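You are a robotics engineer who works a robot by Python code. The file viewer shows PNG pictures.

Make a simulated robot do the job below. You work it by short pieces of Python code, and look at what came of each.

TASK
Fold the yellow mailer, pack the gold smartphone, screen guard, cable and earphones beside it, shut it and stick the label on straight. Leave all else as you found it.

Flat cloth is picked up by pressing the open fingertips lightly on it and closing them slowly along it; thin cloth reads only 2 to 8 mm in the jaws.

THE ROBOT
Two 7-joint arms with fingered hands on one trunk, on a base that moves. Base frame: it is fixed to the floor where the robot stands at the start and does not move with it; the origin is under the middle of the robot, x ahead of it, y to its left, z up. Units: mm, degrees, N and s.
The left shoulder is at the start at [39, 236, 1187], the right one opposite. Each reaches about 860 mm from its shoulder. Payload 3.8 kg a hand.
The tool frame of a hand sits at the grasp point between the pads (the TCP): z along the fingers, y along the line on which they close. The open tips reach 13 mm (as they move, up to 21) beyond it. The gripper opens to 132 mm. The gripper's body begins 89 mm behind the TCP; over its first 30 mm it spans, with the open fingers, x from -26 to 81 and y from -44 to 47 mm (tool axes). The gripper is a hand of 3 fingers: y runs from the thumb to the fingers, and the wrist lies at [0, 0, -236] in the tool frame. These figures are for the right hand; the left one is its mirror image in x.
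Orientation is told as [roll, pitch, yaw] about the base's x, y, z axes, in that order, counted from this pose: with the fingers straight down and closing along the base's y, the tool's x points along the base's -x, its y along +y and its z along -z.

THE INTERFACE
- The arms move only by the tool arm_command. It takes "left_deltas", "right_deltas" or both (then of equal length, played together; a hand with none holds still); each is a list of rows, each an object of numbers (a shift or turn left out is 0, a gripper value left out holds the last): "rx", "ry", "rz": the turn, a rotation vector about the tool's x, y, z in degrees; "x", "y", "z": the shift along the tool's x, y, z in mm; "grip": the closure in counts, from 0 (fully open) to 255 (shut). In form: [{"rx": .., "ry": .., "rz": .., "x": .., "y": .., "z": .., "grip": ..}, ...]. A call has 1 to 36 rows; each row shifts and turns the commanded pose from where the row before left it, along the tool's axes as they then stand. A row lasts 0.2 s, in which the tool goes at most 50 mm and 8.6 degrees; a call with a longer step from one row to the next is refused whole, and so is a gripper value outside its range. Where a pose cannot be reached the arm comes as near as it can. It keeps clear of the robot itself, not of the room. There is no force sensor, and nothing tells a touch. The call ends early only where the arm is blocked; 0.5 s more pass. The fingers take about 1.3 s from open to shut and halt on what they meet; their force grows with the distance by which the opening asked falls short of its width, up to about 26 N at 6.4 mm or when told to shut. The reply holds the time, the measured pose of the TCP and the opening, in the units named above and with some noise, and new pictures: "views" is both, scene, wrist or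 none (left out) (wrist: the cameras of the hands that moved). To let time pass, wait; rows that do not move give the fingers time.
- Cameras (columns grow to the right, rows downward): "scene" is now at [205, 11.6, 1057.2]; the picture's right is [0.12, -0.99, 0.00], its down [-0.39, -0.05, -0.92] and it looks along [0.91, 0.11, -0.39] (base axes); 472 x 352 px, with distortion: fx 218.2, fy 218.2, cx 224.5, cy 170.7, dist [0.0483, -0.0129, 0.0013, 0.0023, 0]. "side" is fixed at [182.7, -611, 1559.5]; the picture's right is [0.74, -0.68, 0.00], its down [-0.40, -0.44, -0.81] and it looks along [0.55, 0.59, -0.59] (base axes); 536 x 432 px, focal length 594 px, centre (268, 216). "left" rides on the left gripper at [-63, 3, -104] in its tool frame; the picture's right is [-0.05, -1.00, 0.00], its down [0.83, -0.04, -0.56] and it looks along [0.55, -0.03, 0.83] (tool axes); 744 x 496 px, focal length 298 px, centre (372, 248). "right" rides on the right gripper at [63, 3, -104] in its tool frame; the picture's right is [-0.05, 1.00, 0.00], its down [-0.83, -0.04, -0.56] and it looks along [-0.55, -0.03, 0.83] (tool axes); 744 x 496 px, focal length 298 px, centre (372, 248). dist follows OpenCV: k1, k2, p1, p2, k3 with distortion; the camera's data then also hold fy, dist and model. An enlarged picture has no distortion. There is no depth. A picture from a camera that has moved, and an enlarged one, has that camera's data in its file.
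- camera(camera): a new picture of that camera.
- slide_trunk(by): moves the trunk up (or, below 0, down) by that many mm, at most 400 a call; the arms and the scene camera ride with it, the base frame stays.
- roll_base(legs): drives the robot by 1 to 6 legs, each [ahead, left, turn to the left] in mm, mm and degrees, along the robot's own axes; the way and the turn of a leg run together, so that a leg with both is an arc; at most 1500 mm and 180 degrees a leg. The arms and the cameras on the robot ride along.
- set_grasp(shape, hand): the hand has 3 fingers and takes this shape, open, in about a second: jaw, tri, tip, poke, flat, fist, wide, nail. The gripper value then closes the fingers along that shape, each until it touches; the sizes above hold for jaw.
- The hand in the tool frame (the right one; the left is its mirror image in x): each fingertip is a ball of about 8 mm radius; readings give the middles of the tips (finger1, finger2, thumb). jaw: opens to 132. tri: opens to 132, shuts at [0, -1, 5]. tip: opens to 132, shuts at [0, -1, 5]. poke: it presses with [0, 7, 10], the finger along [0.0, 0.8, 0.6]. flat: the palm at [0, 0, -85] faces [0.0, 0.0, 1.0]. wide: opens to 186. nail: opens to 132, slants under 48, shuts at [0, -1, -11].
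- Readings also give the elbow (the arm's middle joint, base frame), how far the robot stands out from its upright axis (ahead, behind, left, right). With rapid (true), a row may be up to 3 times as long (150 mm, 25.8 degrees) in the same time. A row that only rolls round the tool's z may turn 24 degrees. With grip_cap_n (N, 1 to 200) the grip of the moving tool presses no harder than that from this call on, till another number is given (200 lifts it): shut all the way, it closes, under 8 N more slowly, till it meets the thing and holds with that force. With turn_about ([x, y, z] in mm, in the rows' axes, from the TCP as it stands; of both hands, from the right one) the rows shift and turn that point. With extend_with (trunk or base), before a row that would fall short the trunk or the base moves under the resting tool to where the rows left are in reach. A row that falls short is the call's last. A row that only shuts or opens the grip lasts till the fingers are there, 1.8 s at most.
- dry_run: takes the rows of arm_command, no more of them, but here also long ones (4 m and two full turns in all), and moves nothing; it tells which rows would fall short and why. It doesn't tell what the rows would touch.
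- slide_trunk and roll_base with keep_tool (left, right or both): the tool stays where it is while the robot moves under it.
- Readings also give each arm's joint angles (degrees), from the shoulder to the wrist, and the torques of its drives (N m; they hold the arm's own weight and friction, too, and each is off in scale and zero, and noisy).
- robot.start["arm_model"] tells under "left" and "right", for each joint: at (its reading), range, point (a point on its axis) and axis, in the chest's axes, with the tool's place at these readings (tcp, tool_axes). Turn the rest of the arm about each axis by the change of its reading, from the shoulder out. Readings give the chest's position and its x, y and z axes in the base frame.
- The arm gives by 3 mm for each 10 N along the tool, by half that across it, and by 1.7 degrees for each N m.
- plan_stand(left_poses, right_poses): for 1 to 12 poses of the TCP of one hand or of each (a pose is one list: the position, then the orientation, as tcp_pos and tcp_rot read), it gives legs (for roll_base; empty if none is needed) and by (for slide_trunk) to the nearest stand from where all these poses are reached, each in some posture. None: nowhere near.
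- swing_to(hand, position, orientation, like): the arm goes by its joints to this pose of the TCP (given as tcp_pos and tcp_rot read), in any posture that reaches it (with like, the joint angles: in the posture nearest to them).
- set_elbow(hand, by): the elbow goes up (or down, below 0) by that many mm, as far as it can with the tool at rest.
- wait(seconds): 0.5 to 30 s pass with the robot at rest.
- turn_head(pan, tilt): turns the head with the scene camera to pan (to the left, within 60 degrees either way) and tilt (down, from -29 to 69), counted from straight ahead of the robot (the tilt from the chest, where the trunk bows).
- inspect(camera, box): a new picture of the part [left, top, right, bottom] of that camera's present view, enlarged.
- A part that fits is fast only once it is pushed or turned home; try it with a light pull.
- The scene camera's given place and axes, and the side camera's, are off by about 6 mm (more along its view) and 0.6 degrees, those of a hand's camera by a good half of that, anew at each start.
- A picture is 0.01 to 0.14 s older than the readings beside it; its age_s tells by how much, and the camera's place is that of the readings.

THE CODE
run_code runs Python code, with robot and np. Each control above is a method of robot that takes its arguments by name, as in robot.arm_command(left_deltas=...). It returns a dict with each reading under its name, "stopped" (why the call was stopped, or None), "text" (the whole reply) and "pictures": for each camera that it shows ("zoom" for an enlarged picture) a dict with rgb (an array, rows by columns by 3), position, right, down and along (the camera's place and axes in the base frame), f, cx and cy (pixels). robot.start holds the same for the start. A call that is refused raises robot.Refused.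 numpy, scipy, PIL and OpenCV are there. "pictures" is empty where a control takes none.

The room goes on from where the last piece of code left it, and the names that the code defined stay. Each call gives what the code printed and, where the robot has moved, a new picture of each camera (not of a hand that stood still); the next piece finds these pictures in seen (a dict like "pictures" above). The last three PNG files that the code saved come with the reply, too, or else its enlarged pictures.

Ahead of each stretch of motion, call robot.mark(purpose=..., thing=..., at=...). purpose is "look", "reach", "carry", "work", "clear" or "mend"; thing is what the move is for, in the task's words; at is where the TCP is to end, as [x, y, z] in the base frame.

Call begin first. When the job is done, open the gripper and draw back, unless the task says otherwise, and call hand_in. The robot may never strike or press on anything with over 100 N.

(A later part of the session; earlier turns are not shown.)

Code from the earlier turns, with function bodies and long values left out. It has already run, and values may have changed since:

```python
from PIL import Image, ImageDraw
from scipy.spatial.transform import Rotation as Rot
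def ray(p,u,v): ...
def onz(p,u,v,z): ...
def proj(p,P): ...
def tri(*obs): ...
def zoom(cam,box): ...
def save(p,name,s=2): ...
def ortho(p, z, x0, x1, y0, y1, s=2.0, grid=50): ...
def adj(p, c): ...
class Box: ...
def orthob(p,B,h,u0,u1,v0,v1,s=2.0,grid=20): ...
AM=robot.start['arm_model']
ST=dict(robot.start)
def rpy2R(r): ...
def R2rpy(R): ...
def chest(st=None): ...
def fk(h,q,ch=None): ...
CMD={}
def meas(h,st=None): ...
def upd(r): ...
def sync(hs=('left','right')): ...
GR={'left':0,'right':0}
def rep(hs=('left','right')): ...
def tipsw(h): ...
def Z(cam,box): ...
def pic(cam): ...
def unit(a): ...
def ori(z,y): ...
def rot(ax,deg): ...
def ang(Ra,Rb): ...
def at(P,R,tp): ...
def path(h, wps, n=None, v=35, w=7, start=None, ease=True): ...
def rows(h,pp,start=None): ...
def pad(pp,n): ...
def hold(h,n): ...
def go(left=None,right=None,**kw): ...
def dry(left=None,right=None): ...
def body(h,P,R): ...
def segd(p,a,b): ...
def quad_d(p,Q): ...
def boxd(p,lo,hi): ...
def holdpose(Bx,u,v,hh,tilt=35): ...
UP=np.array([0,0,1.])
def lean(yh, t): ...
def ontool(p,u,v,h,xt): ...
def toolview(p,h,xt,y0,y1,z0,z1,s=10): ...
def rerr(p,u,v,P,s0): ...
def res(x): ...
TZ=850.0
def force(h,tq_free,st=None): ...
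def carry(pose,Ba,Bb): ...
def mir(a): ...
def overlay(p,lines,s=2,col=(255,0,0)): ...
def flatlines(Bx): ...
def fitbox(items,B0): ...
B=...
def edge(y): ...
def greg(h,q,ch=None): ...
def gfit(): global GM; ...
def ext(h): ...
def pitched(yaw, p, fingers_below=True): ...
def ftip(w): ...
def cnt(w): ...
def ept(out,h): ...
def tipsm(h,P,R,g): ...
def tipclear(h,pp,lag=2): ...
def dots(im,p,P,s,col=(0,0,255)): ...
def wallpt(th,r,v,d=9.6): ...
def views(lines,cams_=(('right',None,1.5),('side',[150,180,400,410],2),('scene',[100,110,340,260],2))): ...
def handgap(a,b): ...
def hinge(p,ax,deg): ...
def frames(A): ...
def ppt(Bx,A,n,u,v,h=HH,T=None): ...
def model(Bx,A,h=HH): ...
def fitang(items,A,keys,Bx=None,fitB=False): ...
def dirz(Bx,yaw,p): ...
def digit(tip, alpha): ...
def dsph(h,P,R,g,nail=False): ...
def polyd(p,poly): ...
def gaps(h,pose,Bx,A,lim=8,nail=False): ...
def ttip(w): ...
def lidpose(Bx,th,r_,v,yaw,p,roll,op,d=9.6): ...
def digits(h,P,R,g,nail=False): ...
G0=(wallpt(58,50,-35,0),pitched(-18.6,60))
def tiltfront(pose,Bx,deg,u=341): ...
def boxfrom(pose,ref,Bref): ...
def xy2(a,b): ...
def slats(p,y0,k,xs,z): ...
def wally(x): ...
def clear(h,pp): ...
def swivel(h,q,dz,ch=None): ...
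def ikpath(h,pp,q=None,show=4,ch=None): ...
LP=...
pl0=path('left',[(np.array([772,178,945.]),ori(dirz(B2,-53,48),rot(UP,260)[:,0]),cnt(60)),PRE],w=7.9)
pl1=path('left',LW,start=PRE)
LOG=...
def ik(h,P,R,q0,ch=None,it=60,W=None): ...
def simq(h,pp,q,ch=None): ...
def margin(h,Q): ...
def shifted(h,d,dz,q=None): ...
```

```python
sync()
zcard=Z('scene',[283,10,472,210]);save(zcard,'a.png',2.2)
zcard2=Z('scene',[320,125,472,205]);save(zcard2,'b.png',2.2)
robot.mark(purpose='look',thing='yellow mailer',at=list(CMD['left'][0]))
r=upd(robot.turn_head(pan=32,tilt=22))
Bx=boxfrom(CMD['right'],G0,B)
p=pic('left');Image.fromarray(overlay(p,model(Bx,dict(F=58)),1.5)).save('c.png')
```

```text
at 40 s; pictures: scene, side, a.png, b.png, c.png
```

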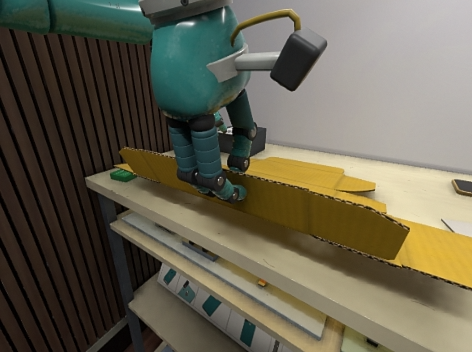

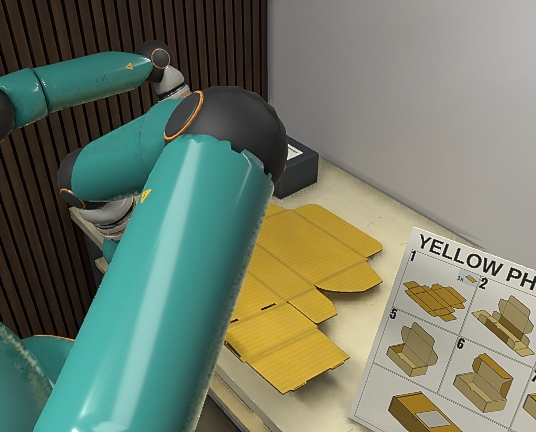

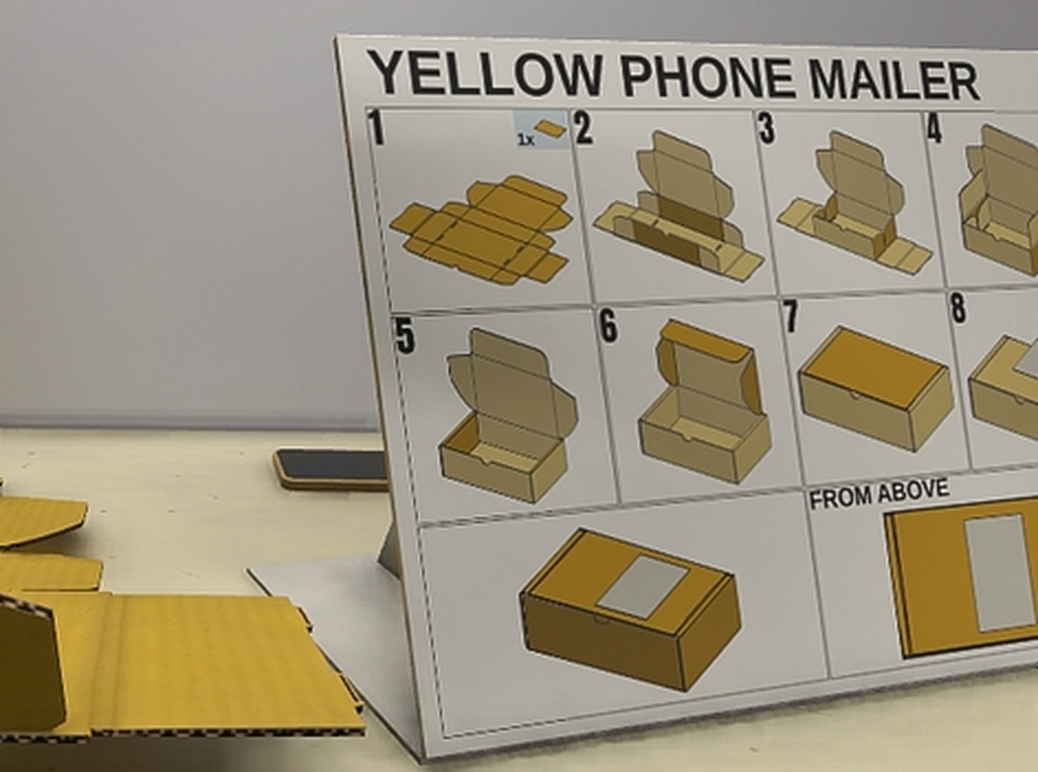

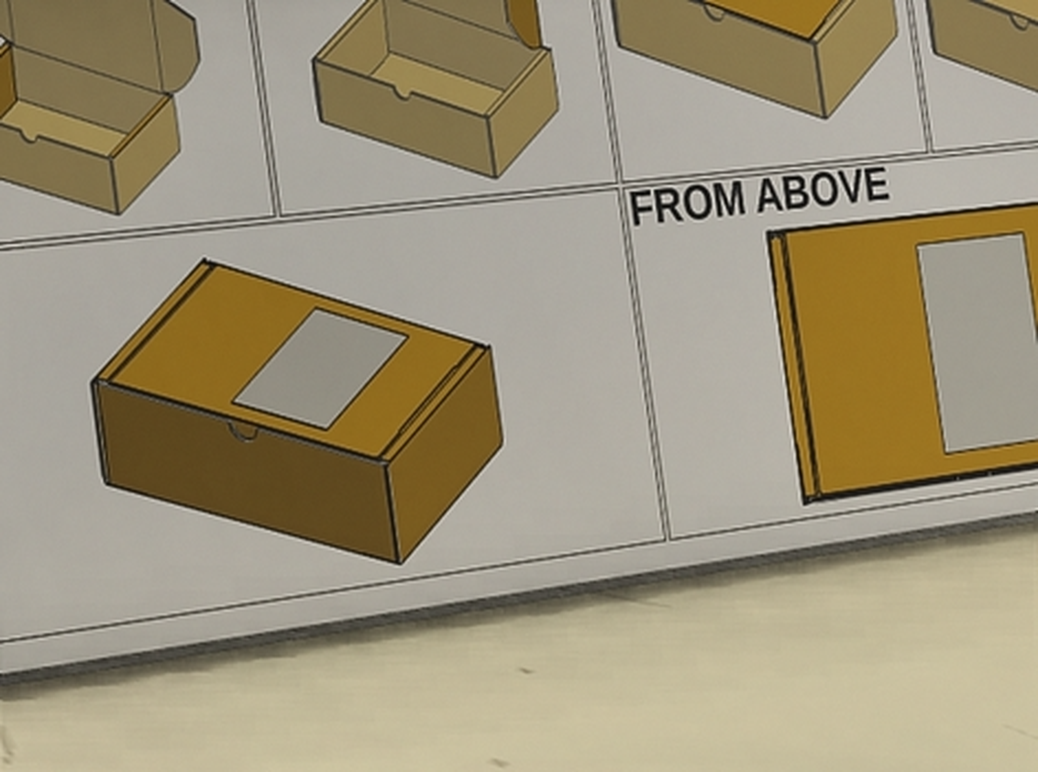

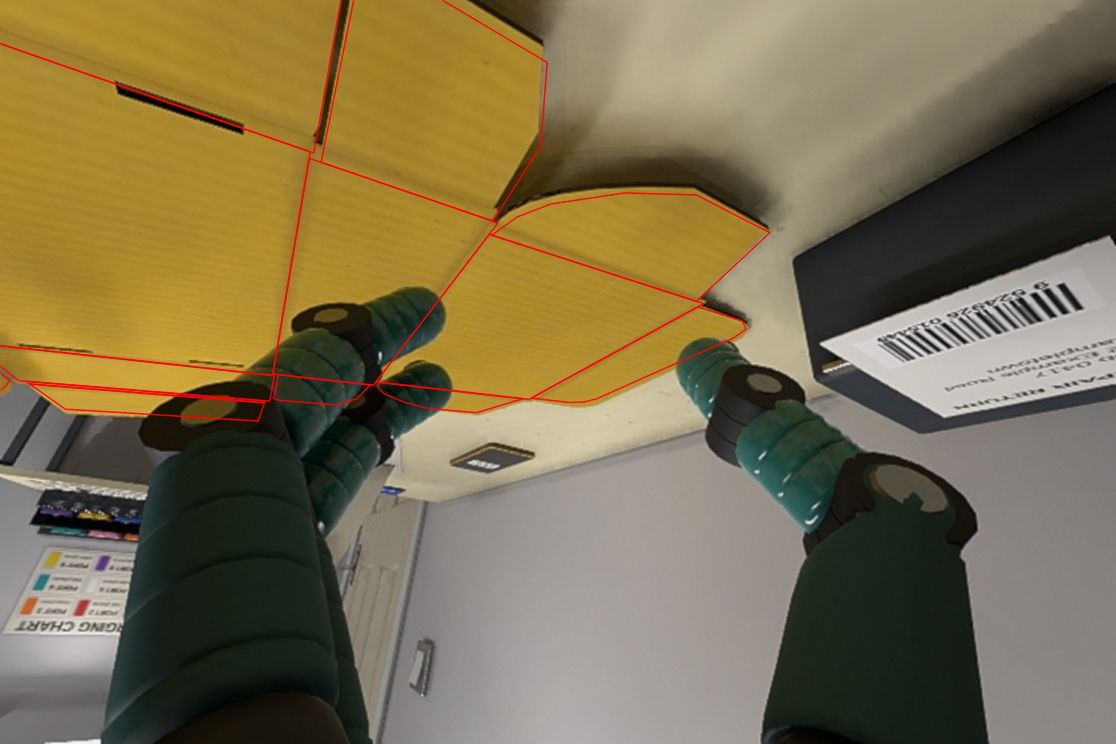

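```python
B2=Box(594+0.5,-12+1.5,-3,TZ)
for p_,u_ in [(50,-3),(46,0),(46,-10)]:
    Rh=pitched(-3,p_);Hd=(*at(B2.w([u_,20,2.8+9.5]),Rh,ftip(4)),cnt(4))
    print(p_,u_,[(th,gaps('right',Hd,B2,dict(F=57,K=th),3)) for th in (115,122,128)])
LW=[lidpose(B2,*a) for a in LP]
PRE=(*at(B2.w([186,186,14]),LW[0][1],ttip(60)),cnt(60))
pl0=path('left',[(np.array([772,178,945.]),ori(dirz(B2,-53,48),rot(UP,260)[:,0]),cnt(60)),PRE],w=7.9)
pl0+=path('left',[LW[0]],start=PRE,n=5)
ikpath('left',pl0,show=0);clear('left',pl0)
print([gaps('left',a,Bx,dict(F=58),6) for a in pl0[-9:]])
robot.mark(purpose='reach',thing='yellow mailer lid',at=list(LW[0][0]))
r=go(left=pl0);print(B2.b(tipsw('left')),ext('left'))
```

```text
50 -3 [(115, {'base': (2, 'f1 tip')}), (122, {'base': (2, 'f1 tip'), 'L': (-1, 'th mid')}), (128, {'base': (2, 'f1 tip'), 'L': (-10, 'th mid'), 'T': (1, 'body')})]
46 0 [(115, {'base': (2, 'f1 tip')}), (122, {'base': (2, 'f1 tip'), 'L': (1, 'th mid')}), (128, {'base': (2, 'f1 tip'), 'L': (-10, 'th mid')})]
46 -10 [(115, {'base': (2, 'f1 tip'), 'F': (3, 'body')}), (122, {'base': (2, 'f1 tip'), 'F': (3, 'body')}), (128, {'base': (2, 'f1 tip'), 'F': (3, 'body'), 'L': (-2, 'th mid')})]
left elbow-wall 82 forearm-card 497 max err 0.0
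left clear {'card': 397, 'printer': 18, 'table': 6, 'wall': 29}
[{}, {}, {}, {}, {}, {'WL': (2, 'th tip')}, {'WL': (1, 'th dist')}, {'WL': (0, 'th dist')}, {'WL': (-4, 'th mid')}]
left tcp [825.1  98.  901.6] rpy [57.1, -0.1, -144.9] err [0.9 0.5 2.6] rot err [-0.1  0.   0.1] w 63.4
   tips [[-11.8, 40.5, 5.7], [12.2, 39.9, 3.9], [-0.3, -41.0, 4.1]] q [67.7, 52.9, -56.0, 40.4, -42.0, 55.2, 99.4] elbow [419.6, 227.8, 1094.0] tq [16.64, 10.13, 6.28, 1.48, 0.71, -0.03, 0.2]
[[231.88908669  92.09466892  82.52905795]
 [249.64251848 108.34979087  82.96111144]
 [212.70172691 135.01157969  14.94914973]] [ 0.7 -0.3 -1.1]
at 45 s; pictures: scene, left, side
```

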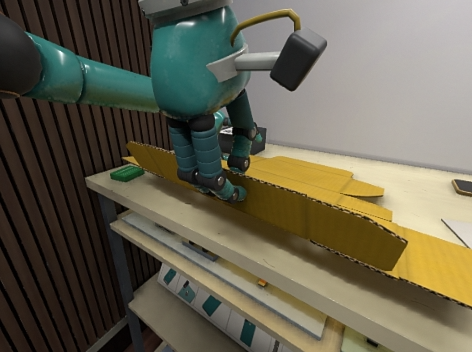

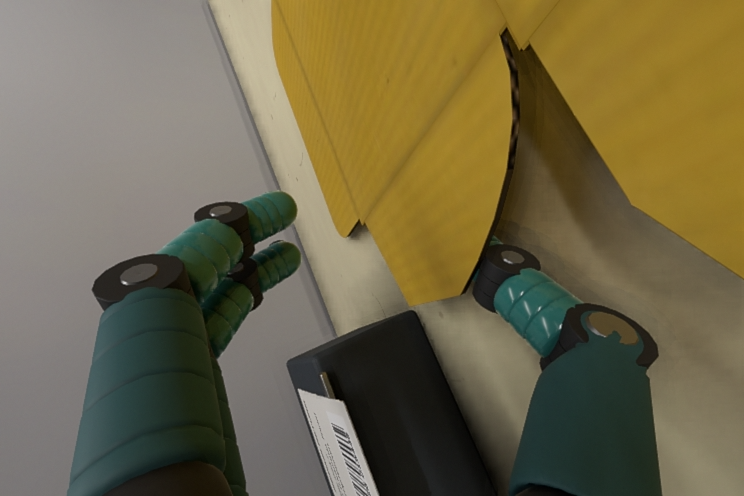

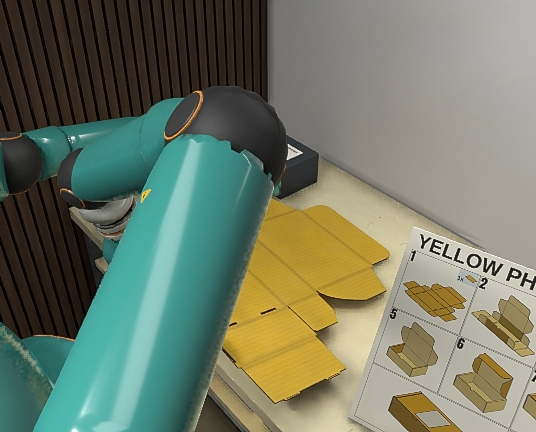

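```python
Gd=carry(G0,B,B2)
Rh=pitched(-3,45);Hd=(*at(B2.w([-10,28,2.8+9]),Rh,ftip(4)),cnt(4))
pr=path('right',[(Gd[0]+[0,0,1],Gd[1],255)],v=14,w=3)
op=(Gd[0]+[0,0,1],Gd[1],cnt(24))
pr+=[op,op]
pr+=path('right',[(Gd[0]-Gd[1][:,2]*38,pitched(-3,57),cnt(24)),(B2.w([-72,-5,92]),pitched(-3,52),cnt(8)),(B2.w([-22,20,62]),pitched(-3,47),cnt(4)),(Hd[0]+[0,0,8],Rh,cnt(4))],start=op,v=22)
pr+=path('right',[(Hd[0]-[0,0,5],Rh,cnt(4))],start=pr[-1],n=3)
print(len(pr),[(i,gaps('right',a,B2,dict(F=57,K=8),3)) for i,a in enumerate(pr)][8:])
ikpath('right',pr);dry(right=pr)
```

```text
23 [(8, {}), (9, {}), (10, {}), (11, {}), (12, {}), (13, {}), (14, {}), (15, {}), (16, {}), (17, {}), (18, {}), (19, {}), (20, {}), (21, {'base': (0, 'f1 tip'), 'F': (-1, 'body'), 'table': (3, 'f1 tip')}), (22, {'base': (-4, 'f1 tip'), 'F': (-4, 'body'), 'table': (-1, 'f1 tip')})]
0 [ 135.    8. -103.   94.   99.  -61.  -67.] 0.0 0.0 elbow [ 427. -291. 1337.]
4 [ 136.    1. -109.   96.   89.  -58.  -54.] 0.0 0.0 elbow [ 415. -258. 1320.]
8 [ 135.   -2. -111.   96.   86.  -58.  -49.] 0.0 0.0 elbow [ 409. -244. 1310.]
12 [ 141.   -3. -108.   97.   87.  -62.  -48.] 0.0 0.0 elbow [ 388. -235. 1335.]
16 [ 136.  -10. -114.   78.   84.  -61.  -55.] 0.0 0.0 elbow [ 390. -211. 1287.]
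20 [ 129.  -17. -120.   69.   81.  -59.  -55.] 0.0 0.0 elbow [ 388. -196. 1241.]
22 [ 128.  -18. -121.   68.   80.  -59.  -54.] 0.0 0.0 elbow [ 388. -194. 1233.]
right elbow-wall 553 forearm-card 312 max err 0.0
every row is in reach
right fingertips at the last pose, as now bent (base frame): [[588.0, 6.0, 858.0], [589.0, 30.0, 860.0], [598.0, 18.0, 870.0]]
at 45 s; pictures: scene, side
```

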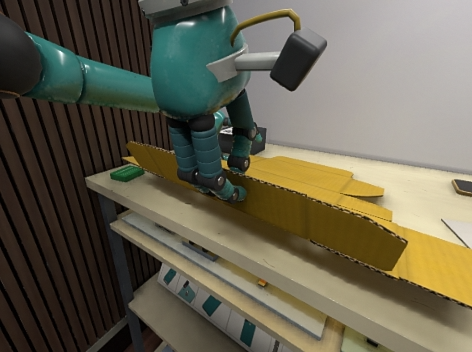

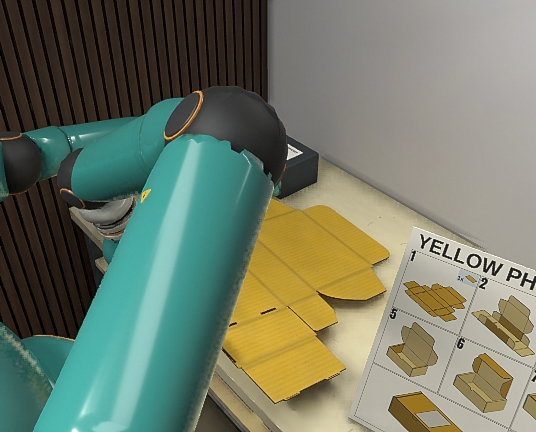

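```python
Hd=(*at(B2.w([-9,18,2.8+9]),Rh,ftip(4)),cnt(4))
pr=pr[:pr.index(op)+2] if False else path('right',[(Gd[0]+[0,0,1],Gd[1],255)],v=14,w=3)+[op,op]
robot.mark(purpose='carry',thing='yellow mailer',at=list(Gd[0]))
r=go(right=pr)
pr=path('right',[(Gd[0]-Gd[1][:,2]*42,pitched(-3,57),cnt(24)),(B2.w([-72,-8,98]),pitched(-3,52),cnt(8)),(B2.w([-22,12,66]),pitched(-3,47),cnt(4)),(Hd[0]+[0,0,8],Rh,cnt(4))],v=22)
pr+=path('right',[(Hd[0]-[0,0,5],Rh,cnt(4))],start=pr[-1],n=3)
robot.mark(purpose='reach',thing='yellow mailer floor',at=list(Hd[0]))
r=go(right=pr);print(B2.b(tipsw('right')),ext('right'),ext('left'))
V=views(model(B2,dict(F=55,K=8)),(('right',None,1.5),('side',[200,180,410,420],2),('left',None,1.5)))
```

```text
right tcp [496.1 -39.4 896.1] rpy [-29.8, 0.1, 87.0] err [0.8 0.9 1.2] rot err [-0.1  0.2  0. ] w 24.9
   tips [[12.3, 19.6, 4.5], [-12.1, 19.9, 5.4], [0.4, -20.9, 4.2]] q [135.2, -2.1, -110.3, 95.8, 85.9, -57.9, -49.4] elbow [412.0, -244.2, 1309.2] tq [11.64, 9.06, 4.18, -3.03, -0.23, -0.39, 0.09]
right tcp [591.7   8.1 871.5] rpy [-44.7, 0.1, 86.9] err [1.7 0.3 4.1] rot err [-0.1  0.3 -0.1] w 4.8
   tips [[11.3, 7.1, 4.2], [-11.7, 7.1, 4.0], [0.1, -10.3, 3.8]] q [126.0, -14.1, -117.4, 70.9, 75.7, -62.1, -54.1] elbow [401.6, -210.7, 1233.2] tq [9.23, 6.92, 2.95, -2.13, 0.13, 0.41, 0.13]
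[[-5.8817733   7.11772829 13.54027418]
 [-5.9823091  30.11815188 13.64229131]
 [ 6.22434706 18.31845656 26.04409505]] [-1.4 -0.9  7.1] [ 0.8  0.2 -1.7]
at 52 s; pictures: scene, right, side, a.png, b.png, c.png
```

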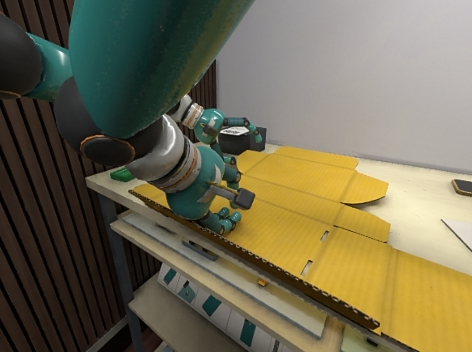

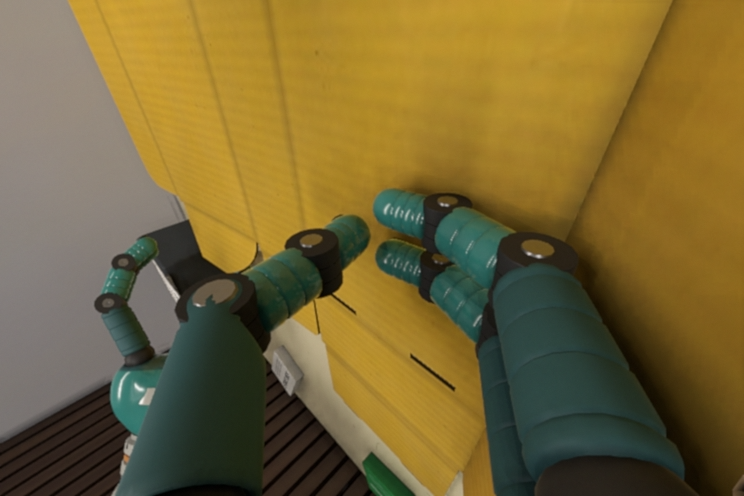

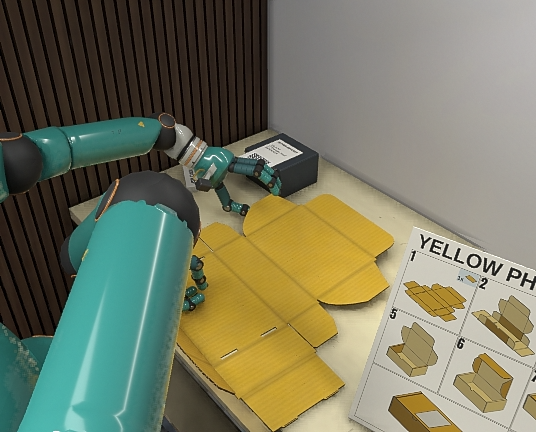

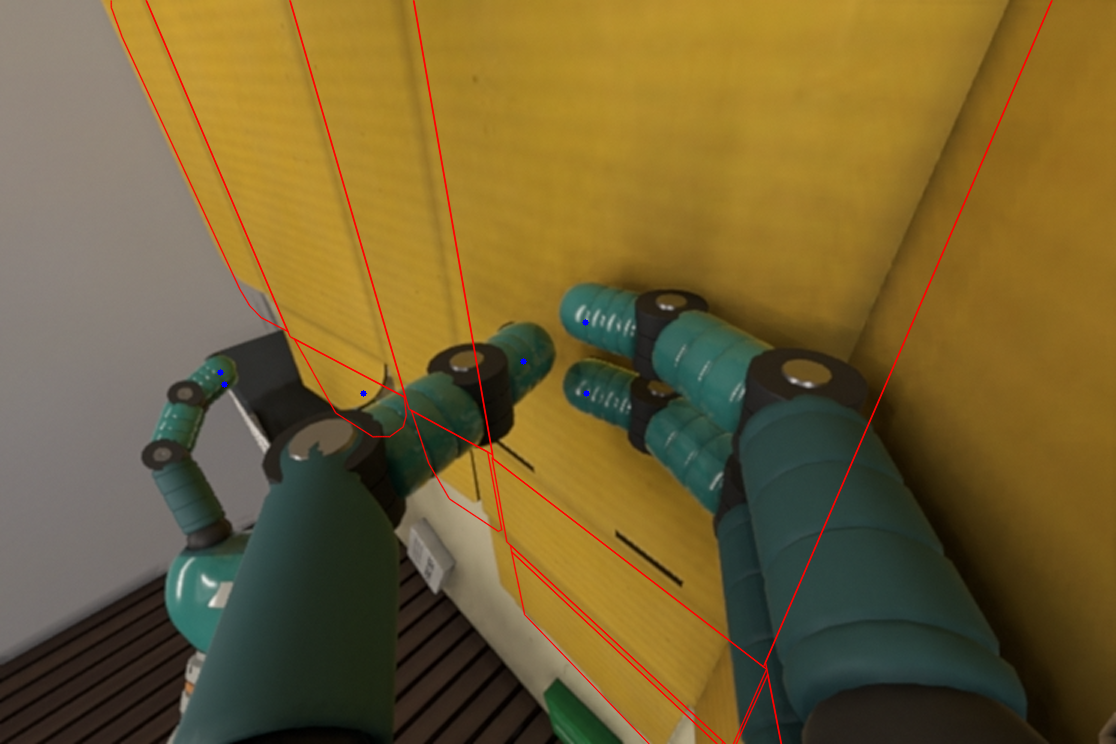

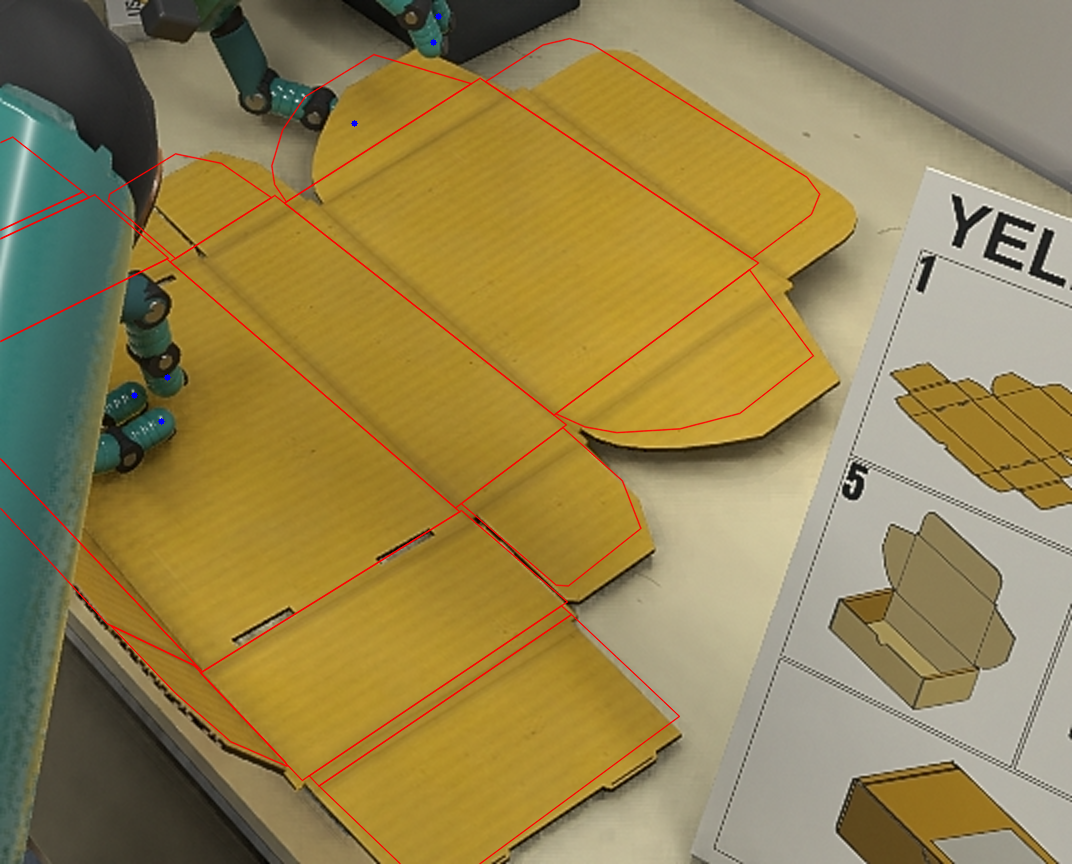

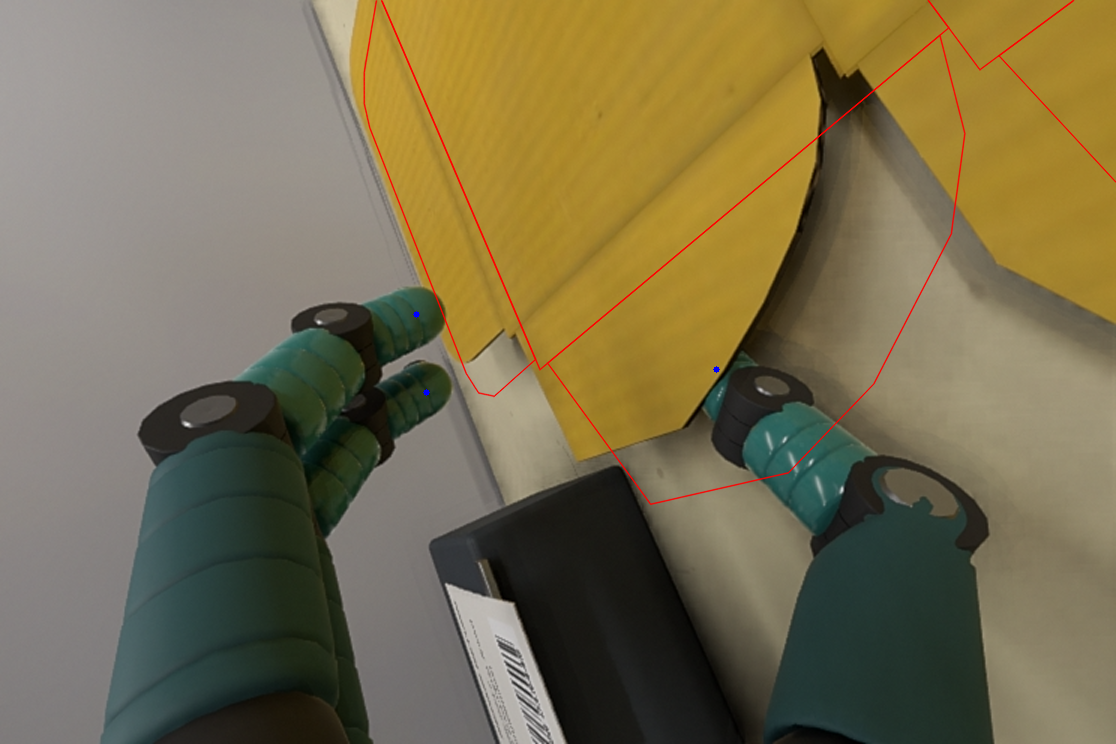

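```python
ps,pl_=V['side'],V['left']
it=[(ps,681/2,734/2,('S2R',65.5,-259.3,2.8)),(ps,577/2,616/2,('SR',72,-185.7,2.8)),(ps,300/2,786/2,('SR',-72,-185.7,2.8)),(ps,232/2,638/2,('base',-52.3,-107.5,2.8)),(ps,431/2,529/2,('base',52.3,-107.5,2.8)),
(ps,654/2,548/2,('EKR',122,-180,2.8)),(ps,839/2,381/2,('WR',251,-165,2.8)),(ps,763/2,433/2,('WR',201,-165,2.8)),(ps,213/2,152/2,('EKL',122,180,2.8)),
(pl_,578/1.5,460/1.5,('WL',251,165,2.8)),(pl_,683/1.5,428/1.5,('WL',201,165,2.8)),(pl_,996/1.5,262/1.5,('EKL',135,155,2.8))]
AN,B=fitang(it,dict(F=55,K=8),['K','WL'],B2,True)
print(B.b(tipsw('left')),B.b(tipsw('right')))
```

```text
{'K': np.float64(7.6), 'WL': np.float64(10.0), 'x': np.float64(601.2), 'y': np.float64(-16.9), 'yaw': np.float64(-6.3)} [ 0.6  1.7  0.   0.6 -0.8 -0.1  0.2 -0.1 -0.3 -0.1  0.6 -0.3  1.1 -0.2
  0.2  0.9  0.8 -0.1  0.2  0.7 -0.   0.5  0.8  0.8]
[[217.92544703 110.19536116  80.80851015]
 [234.72481526 127.43359209  81.28245224]
 [195.77662419 152.45298265  12.65586477]] [[-13.63528725  12.37208428  13.54027418]
 [-15.04410602  35.32954107  13.64229131]
 [ -2.18595778  24.24336553  26.04409505]]
at 52 s; pictures: none, as the robot has not moved
```

```python
LP=[(11,138,128,-52,32,2,60),(22,138,121,-56,29,14,60),(40,138,120,-62,28,32,60),(60,138,120,-68,29,52,60),(90,138,122,-78,33,85,60),(110,138,124,-84,40,110,60),(125,138,125,-86,48,131,60),(145,138,126,-85,63,157,60),(160,136,126,-82,75,172,60)]
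LW=[lidpose(B,*a) for a in LP]
for a,w in zip(LP,LW): print(a[0],gaps('left',w,B,dict(F=55,K=a[0]),12),gaps('right',(*CMD['right'],GR['right']),B,dict(F=50,K=a[0]-3.5,L=7),6))
pl=path('left',LW,v=16,w=6.5);clear('left',pl)
Q,E,em=simq('left',pl,ST['left_joint angles']);print([round(wally(e[0])-e[1]-50) for e in E[::3]],em,margin('left',Q),len(pl))
def idx(pp,w): return int(np.argmin([np.linalg.norm(a[0]-w[0])+ang(a[1],w[1]) for a in pp]))
i60,i125=idx(pl,LW[3]),idx(pl,LW[6]);print(i60,i125)
P,R=CMD['right']
robot.mark(purpose='work',thing='yellow mailer back wall and lid',at=list(LW[6][0]))
r=go(left=hold('left',1)+pl[:i60+1],right=path('right',[(P-[0,0,3],R)],n=2))
print(ext('left'),ext('right'))
V=views(model(B,dict(F=50,K=57,L=6)),(('scene',[120,40,440,330],2),('side',[150,130,410,420],2)))
```

```text
11 {'WL': (-9, 'th mid'), 'table': (10, 'th tip')} {'base': (-4, 'f1 tip'), 'F': (-4, 'f2 mid'), 'table': (-1, 'f1 tip')}
22 {'L': (10, 'th tip'), 'WL': (-9, 'th mid')} {'base': (-4, 'f1 tip'), 'F': (-4, 'f2 mid'), 'table': (-1, 'f1 tip')}
40 {'L': (9, 'th tip'), 'WL': (-9, 'th mid')} {'base': (-4, 'f1 tip'), 'F': (-4, 'f2 mid'), 'table': (-1, 'f1 tip')}
60 {'L': (9, 'th tip'), 'WL': (-9, 'th mid')} {'base': (-4, 'f1 tip'), 'F': (-4, 'f2 mid'), 'table': (-1, 'f1 tip')}
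90 {'L': (11, 'th tip'), 'WL': (0, 'th tip')} {'base': (-4, 'f1 tip'), 'F': (-4, 'f2 mid'), 'table': (-1, 'f1 tip')}
110 {'WL': (0, 'th tip')} {'base': (-4, 'f1 tip'), 'F': (-4, 'f2 mid'), 'table': (-1, 'f1 tip')}
125 {'WL': (0, 'th tip')} {'base': (-4, 'f1 tip'), 'F': (-4, 'f2 mid'), 'table': (-1, 'f1 tip')}
145 {'WL': (0, 'th tip')} {'base': (-4, 'f1 tip'), 'F': (-4, 'f2 mid'), 'L': (-24, 'body'), 'T': (-45, 'body'), 'table': (-1, 'f1 tip')}
160 {'EFL': (8, 'f2 tip'), 'WL': (0, 'th tip')} {'base': (-4, 'f1 tip'), 'F': (-4, 'f2 mid'), 'K': (4, 'th tip'), 'L': (-11, 'body'), 'T': (-5, 'body'), 'table': (-1, 'f1 tip')}
left clear {'card': 333, 'printer': 37, 'table': 7, 'wall': 64}
[150, 159, 138, 118, 95, 78, 64, 54, 46, 40, 36, 32, 32] 0.010442469133089268 (31, 6) 38
13 27
left tcp [729.7  70.5 990.9] rpy [46.5, 45.2, 161.3] err [-0.  -0.4  1.3] rot err [-0.  -0.3 -0. ] w 62.4
   tips [[-11.8, 40.5, 5.7], [12.2, 39.9, 3.9], [0.1, -40.0, 3.6]] q [61.6, 64.7, -43.5, 62.9, -43.3, 69.7, 46.8] elbow [374.8, 282.5, 1113.3] tq [15.16, 10.71, 8.43, 2.63, 1.46, 0.35, 0.15]
right tcp [593.9   6.1 874.9] rpy [-44.9, -0.1, 87.0] err [ 3.9 -1.7 10.5] rot err [0.1 0.1 0. ] w 4.3
   tips [[11.7, 11.5, 5.8], [-12.0, 11.5, 5.9], [0.1, -10.3, 3.8]] q [125.9, -13.8, -117.4, 70.6, 75.6, -62.1, -54.6] elbow [404.0, -211.4, 1234.6] tq [4.94, 1.04, 3.72, 1.01, 1.31, 1.8, 0.29]
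[ 2.8  0.3 -2.9] [ 2.2 -2.6 16.3]
at 55 s; pictures: scene, right, left, side, a.png, b.png
```

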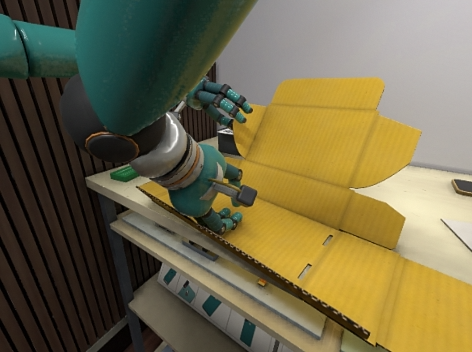

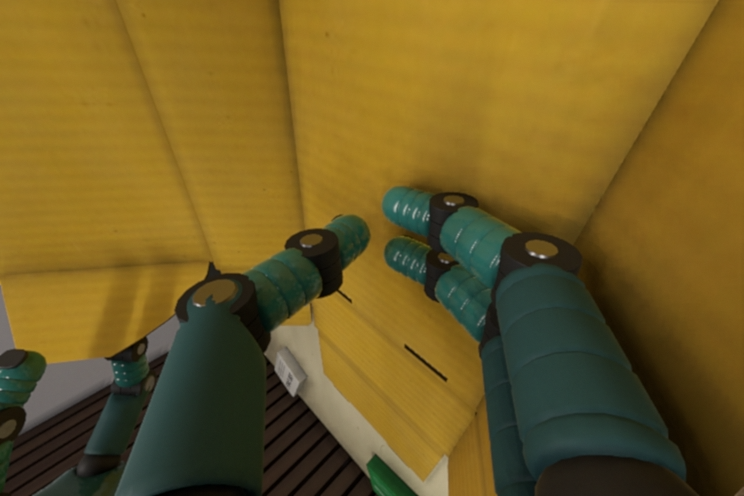

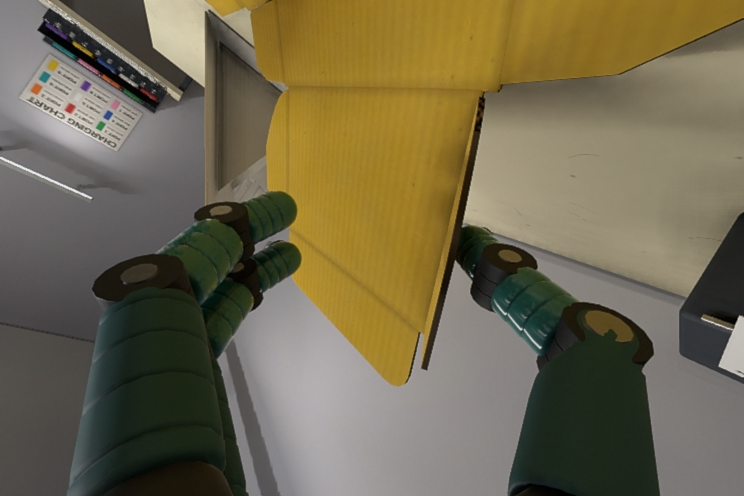

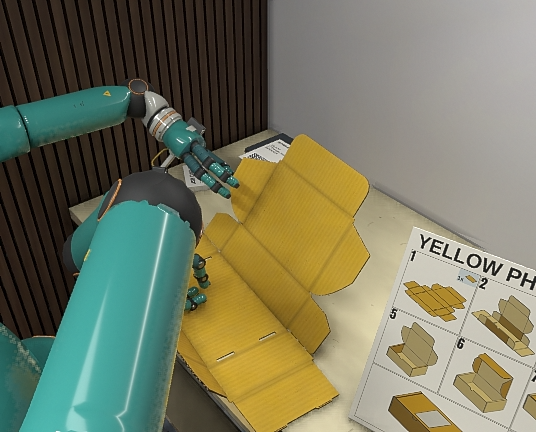

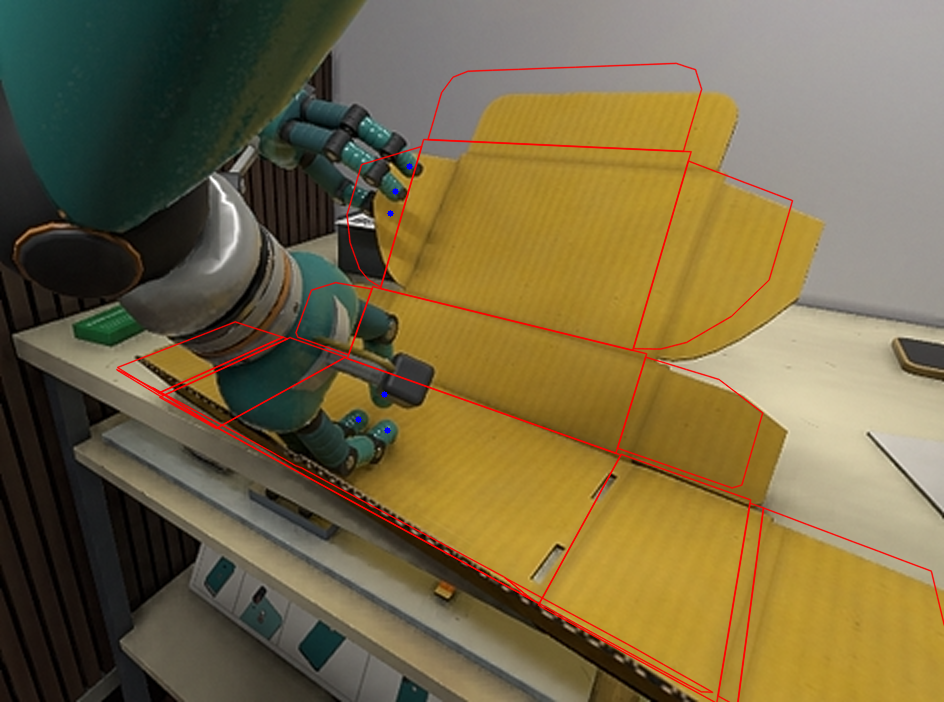

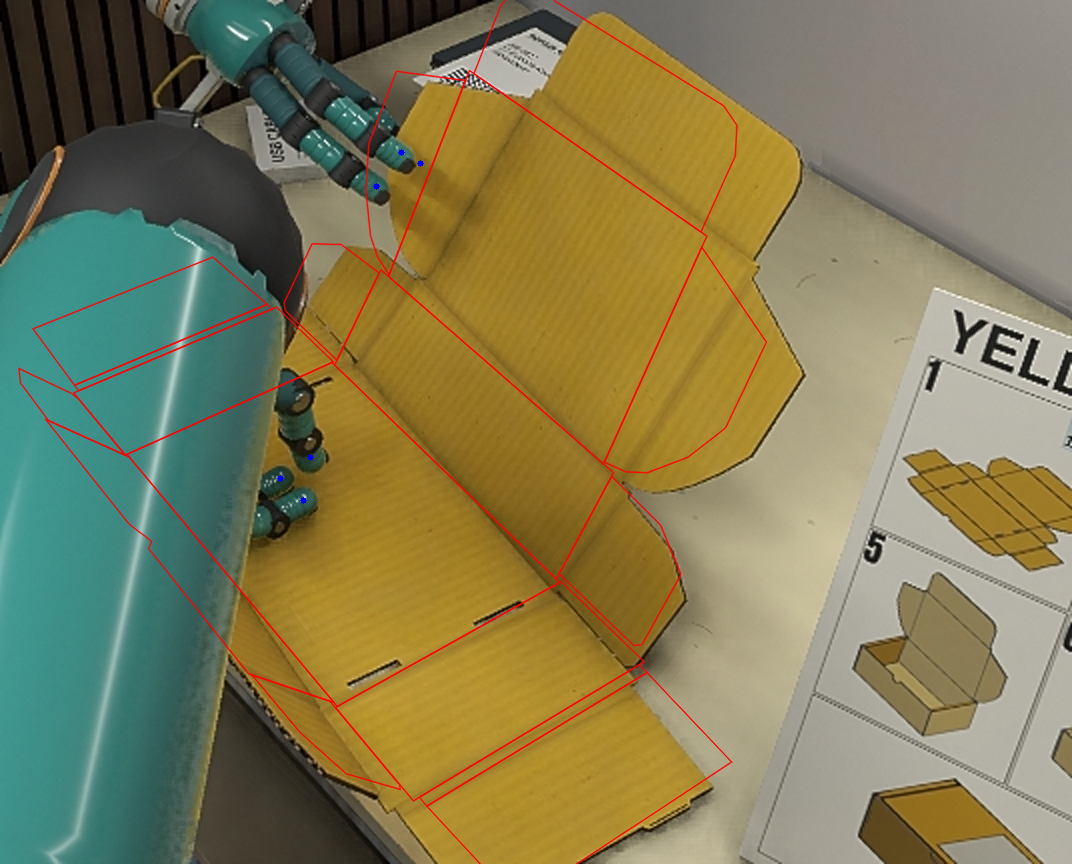

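```python
ps,pc=V['side'],V['scene'];pl_=pic('left')
it=[(ps,713/2,787/2,('S2R',65.5,-259.3,2.8)),(ps,390/2,810/2,('SR',-72,-185.7,2.8)),(ps,346/2,683/2,('base',-52.3,-107.5,2.8)),(ps,520/2,601/2,('base',52.3,-107.5,2.8)),(ps,330/2,377/2,('base',52.3,107.5,2.8)),
(ps,685/2,600/2,('EKR',122,-180,2.8)),(ps,804/2,374/2,('WR',251,-165,2.8)),(ps,752/2,455/2,('WR',201,-165,2.8)),(ps,429/2,84/2,('WL',251,165,2.8)),(ps,344/2,253/2,('EKL',122,180,2.8)),
(pc,823/2,222/2,('WR',251,-165,2.8)),(pc,804/2,297/2,('WR',201,-165,2.8)),(pc,785/2,428/2,('EKR',122,-180,2.8)),
(pl_,426,369,('WL',251,165,1.4)),(pl_,620,73,('EKL',135,155,2.8)),(ps,528/2,97/2,('L',272,104.5,2.8))]
AN,B=fitang(it,dict(F=50,K=55,L=4,WL=30),['K','L','WL'],B,True)
print(B.b(tipsw('left')),B.b(tipsw('right')))
def inpanel(Bx,A,n,P): return np.round((np.linalg.inv(frames(A)[n])@np.r_[Bx.b(P),1])[:3],1)
print('thumb in wing',inpanel(B,AN,'WL',tipsw('left')[2]),'in lid',inpanel(B,AN,'L',tipsw('left')[2]))
V=views(model(B,AN),(('left',None,1.5),('side',[150,130,410,420],2)))
```

```text
{'K': np.float64(49.2), 'L': np.float64(4.2), 'WL': np.float64(53.9), 'x': np.float64(601.3), 'y': np.float64(-21.8), 'yaw': np.float64(-10.4)} [ 1.3  1.6  0.1  0.5  1.   0.5  0.6  0.4  1.1  2.  -0.4  0.  -0.   0.4
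 -0.7  0.7 -1.3 -0.8  1.1 -2.3 -0.4  1.5 -3.2  1.1  0.3  1.3 -0.5  1.5
  0.5  0.5  0.6  1.6]
[[ 78.86337852  86.10344605 150.46285334]
 [ 95.28131667  85.44858378 168.05894559]
 [135.3544047  135.41087847 118.77987574]] [[-14.85826741  13.99466774  12.65370416]
 [-17.84554287  37.50584204  12.62423456]
 [ -2.43802144  27.27850099  29.47860429]]
thumb in wing [203.8 141.7  -9.7] in lid [203.8 135.4  24.8]
at 55 s; pictures: a.png, b.png
```

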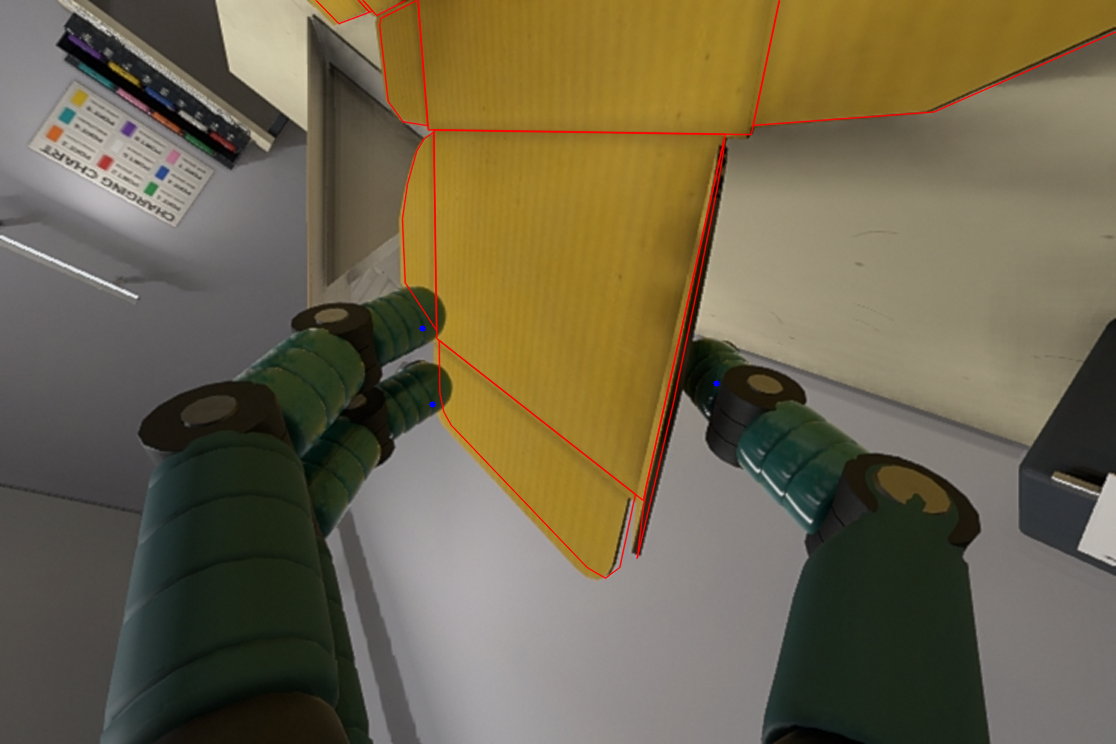

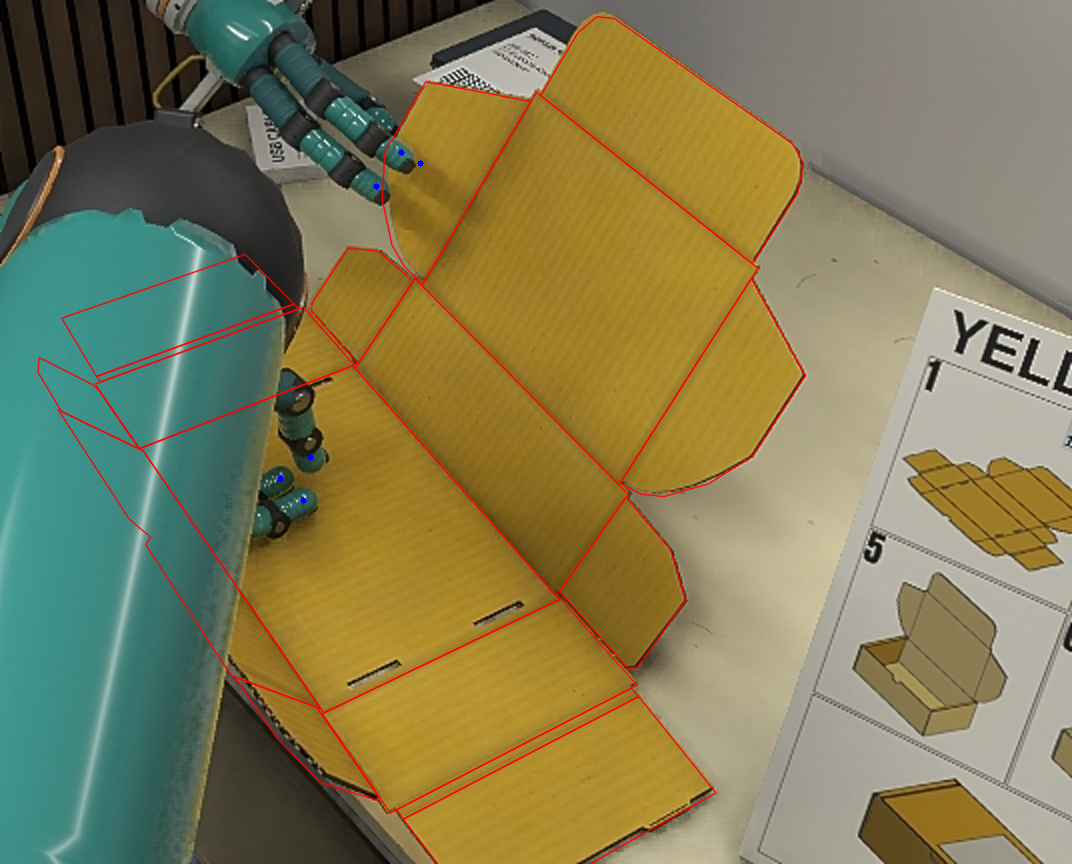

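```python
W1=lidpose(B,42,135,135,-60,28,36,70);W2=lidpose(B,24,133,128,-58,28,18,85);W3=lidpose(B,18,130,108,-58,28,12,90);W4=lidpose(B,19,128,88,-60,27,14,90)
pl=path('left',[W1,W2,W3,W4],v=16,w=6.5)
for w,K in ((W2,21),(W3,21),(W4,21)): print(gaps('left',w,B,dict(F=50,K=K,WL=26),14))
ikpath('left',pl,show=0);clear('left',pl)
robot.mark(purpose='mend',thing='yellow mailer lid',at=list(W4[0]))
r=go(left=pl);print(ext('left'),ext('right'))
V=views(model(B,dict(F=50,K=21,WL=26)),(('left',None,1.5),('side',[150,130,410,420],2)))
```

```text
{'WL': (2, 'th mid')}
{'L': (7, 'th tip'), 'WL': (-6, 'th prox')}
{'L': (-1, 'th dist'), 'WL': (-8, 'th mid')}
left elbow-wall 88 forearm-card 443 max err 0.0
left clear {'card': 284, 'printer': 44, 'table': 25, 'wall': 87}
left tcp [803.9   7.1 934.7] rpy [62.0, 12.4, -166.6] err [0.3 1.  2.2] rot err [0.3 0.1 0.3] w 90.6
   tips [[-12.2, 52.8, 5.7], [12.0, 51.3, 5.2], [-0.4, -56.3, 3.4]] q [70.3, 47.7, -52.2, 40.9, -41.8, 64.6, 80.1] elbow [437.0, 198.4, 1090.2] tq [17.43, 6.76, 6.25, 4.02, 1.34, 0.33, 0.32]
[ 0.9  3.6 -0.9] [-1.6 -3.9 17. ]
at 58 s; pictures: scene, left, side, a.png, b.png
```

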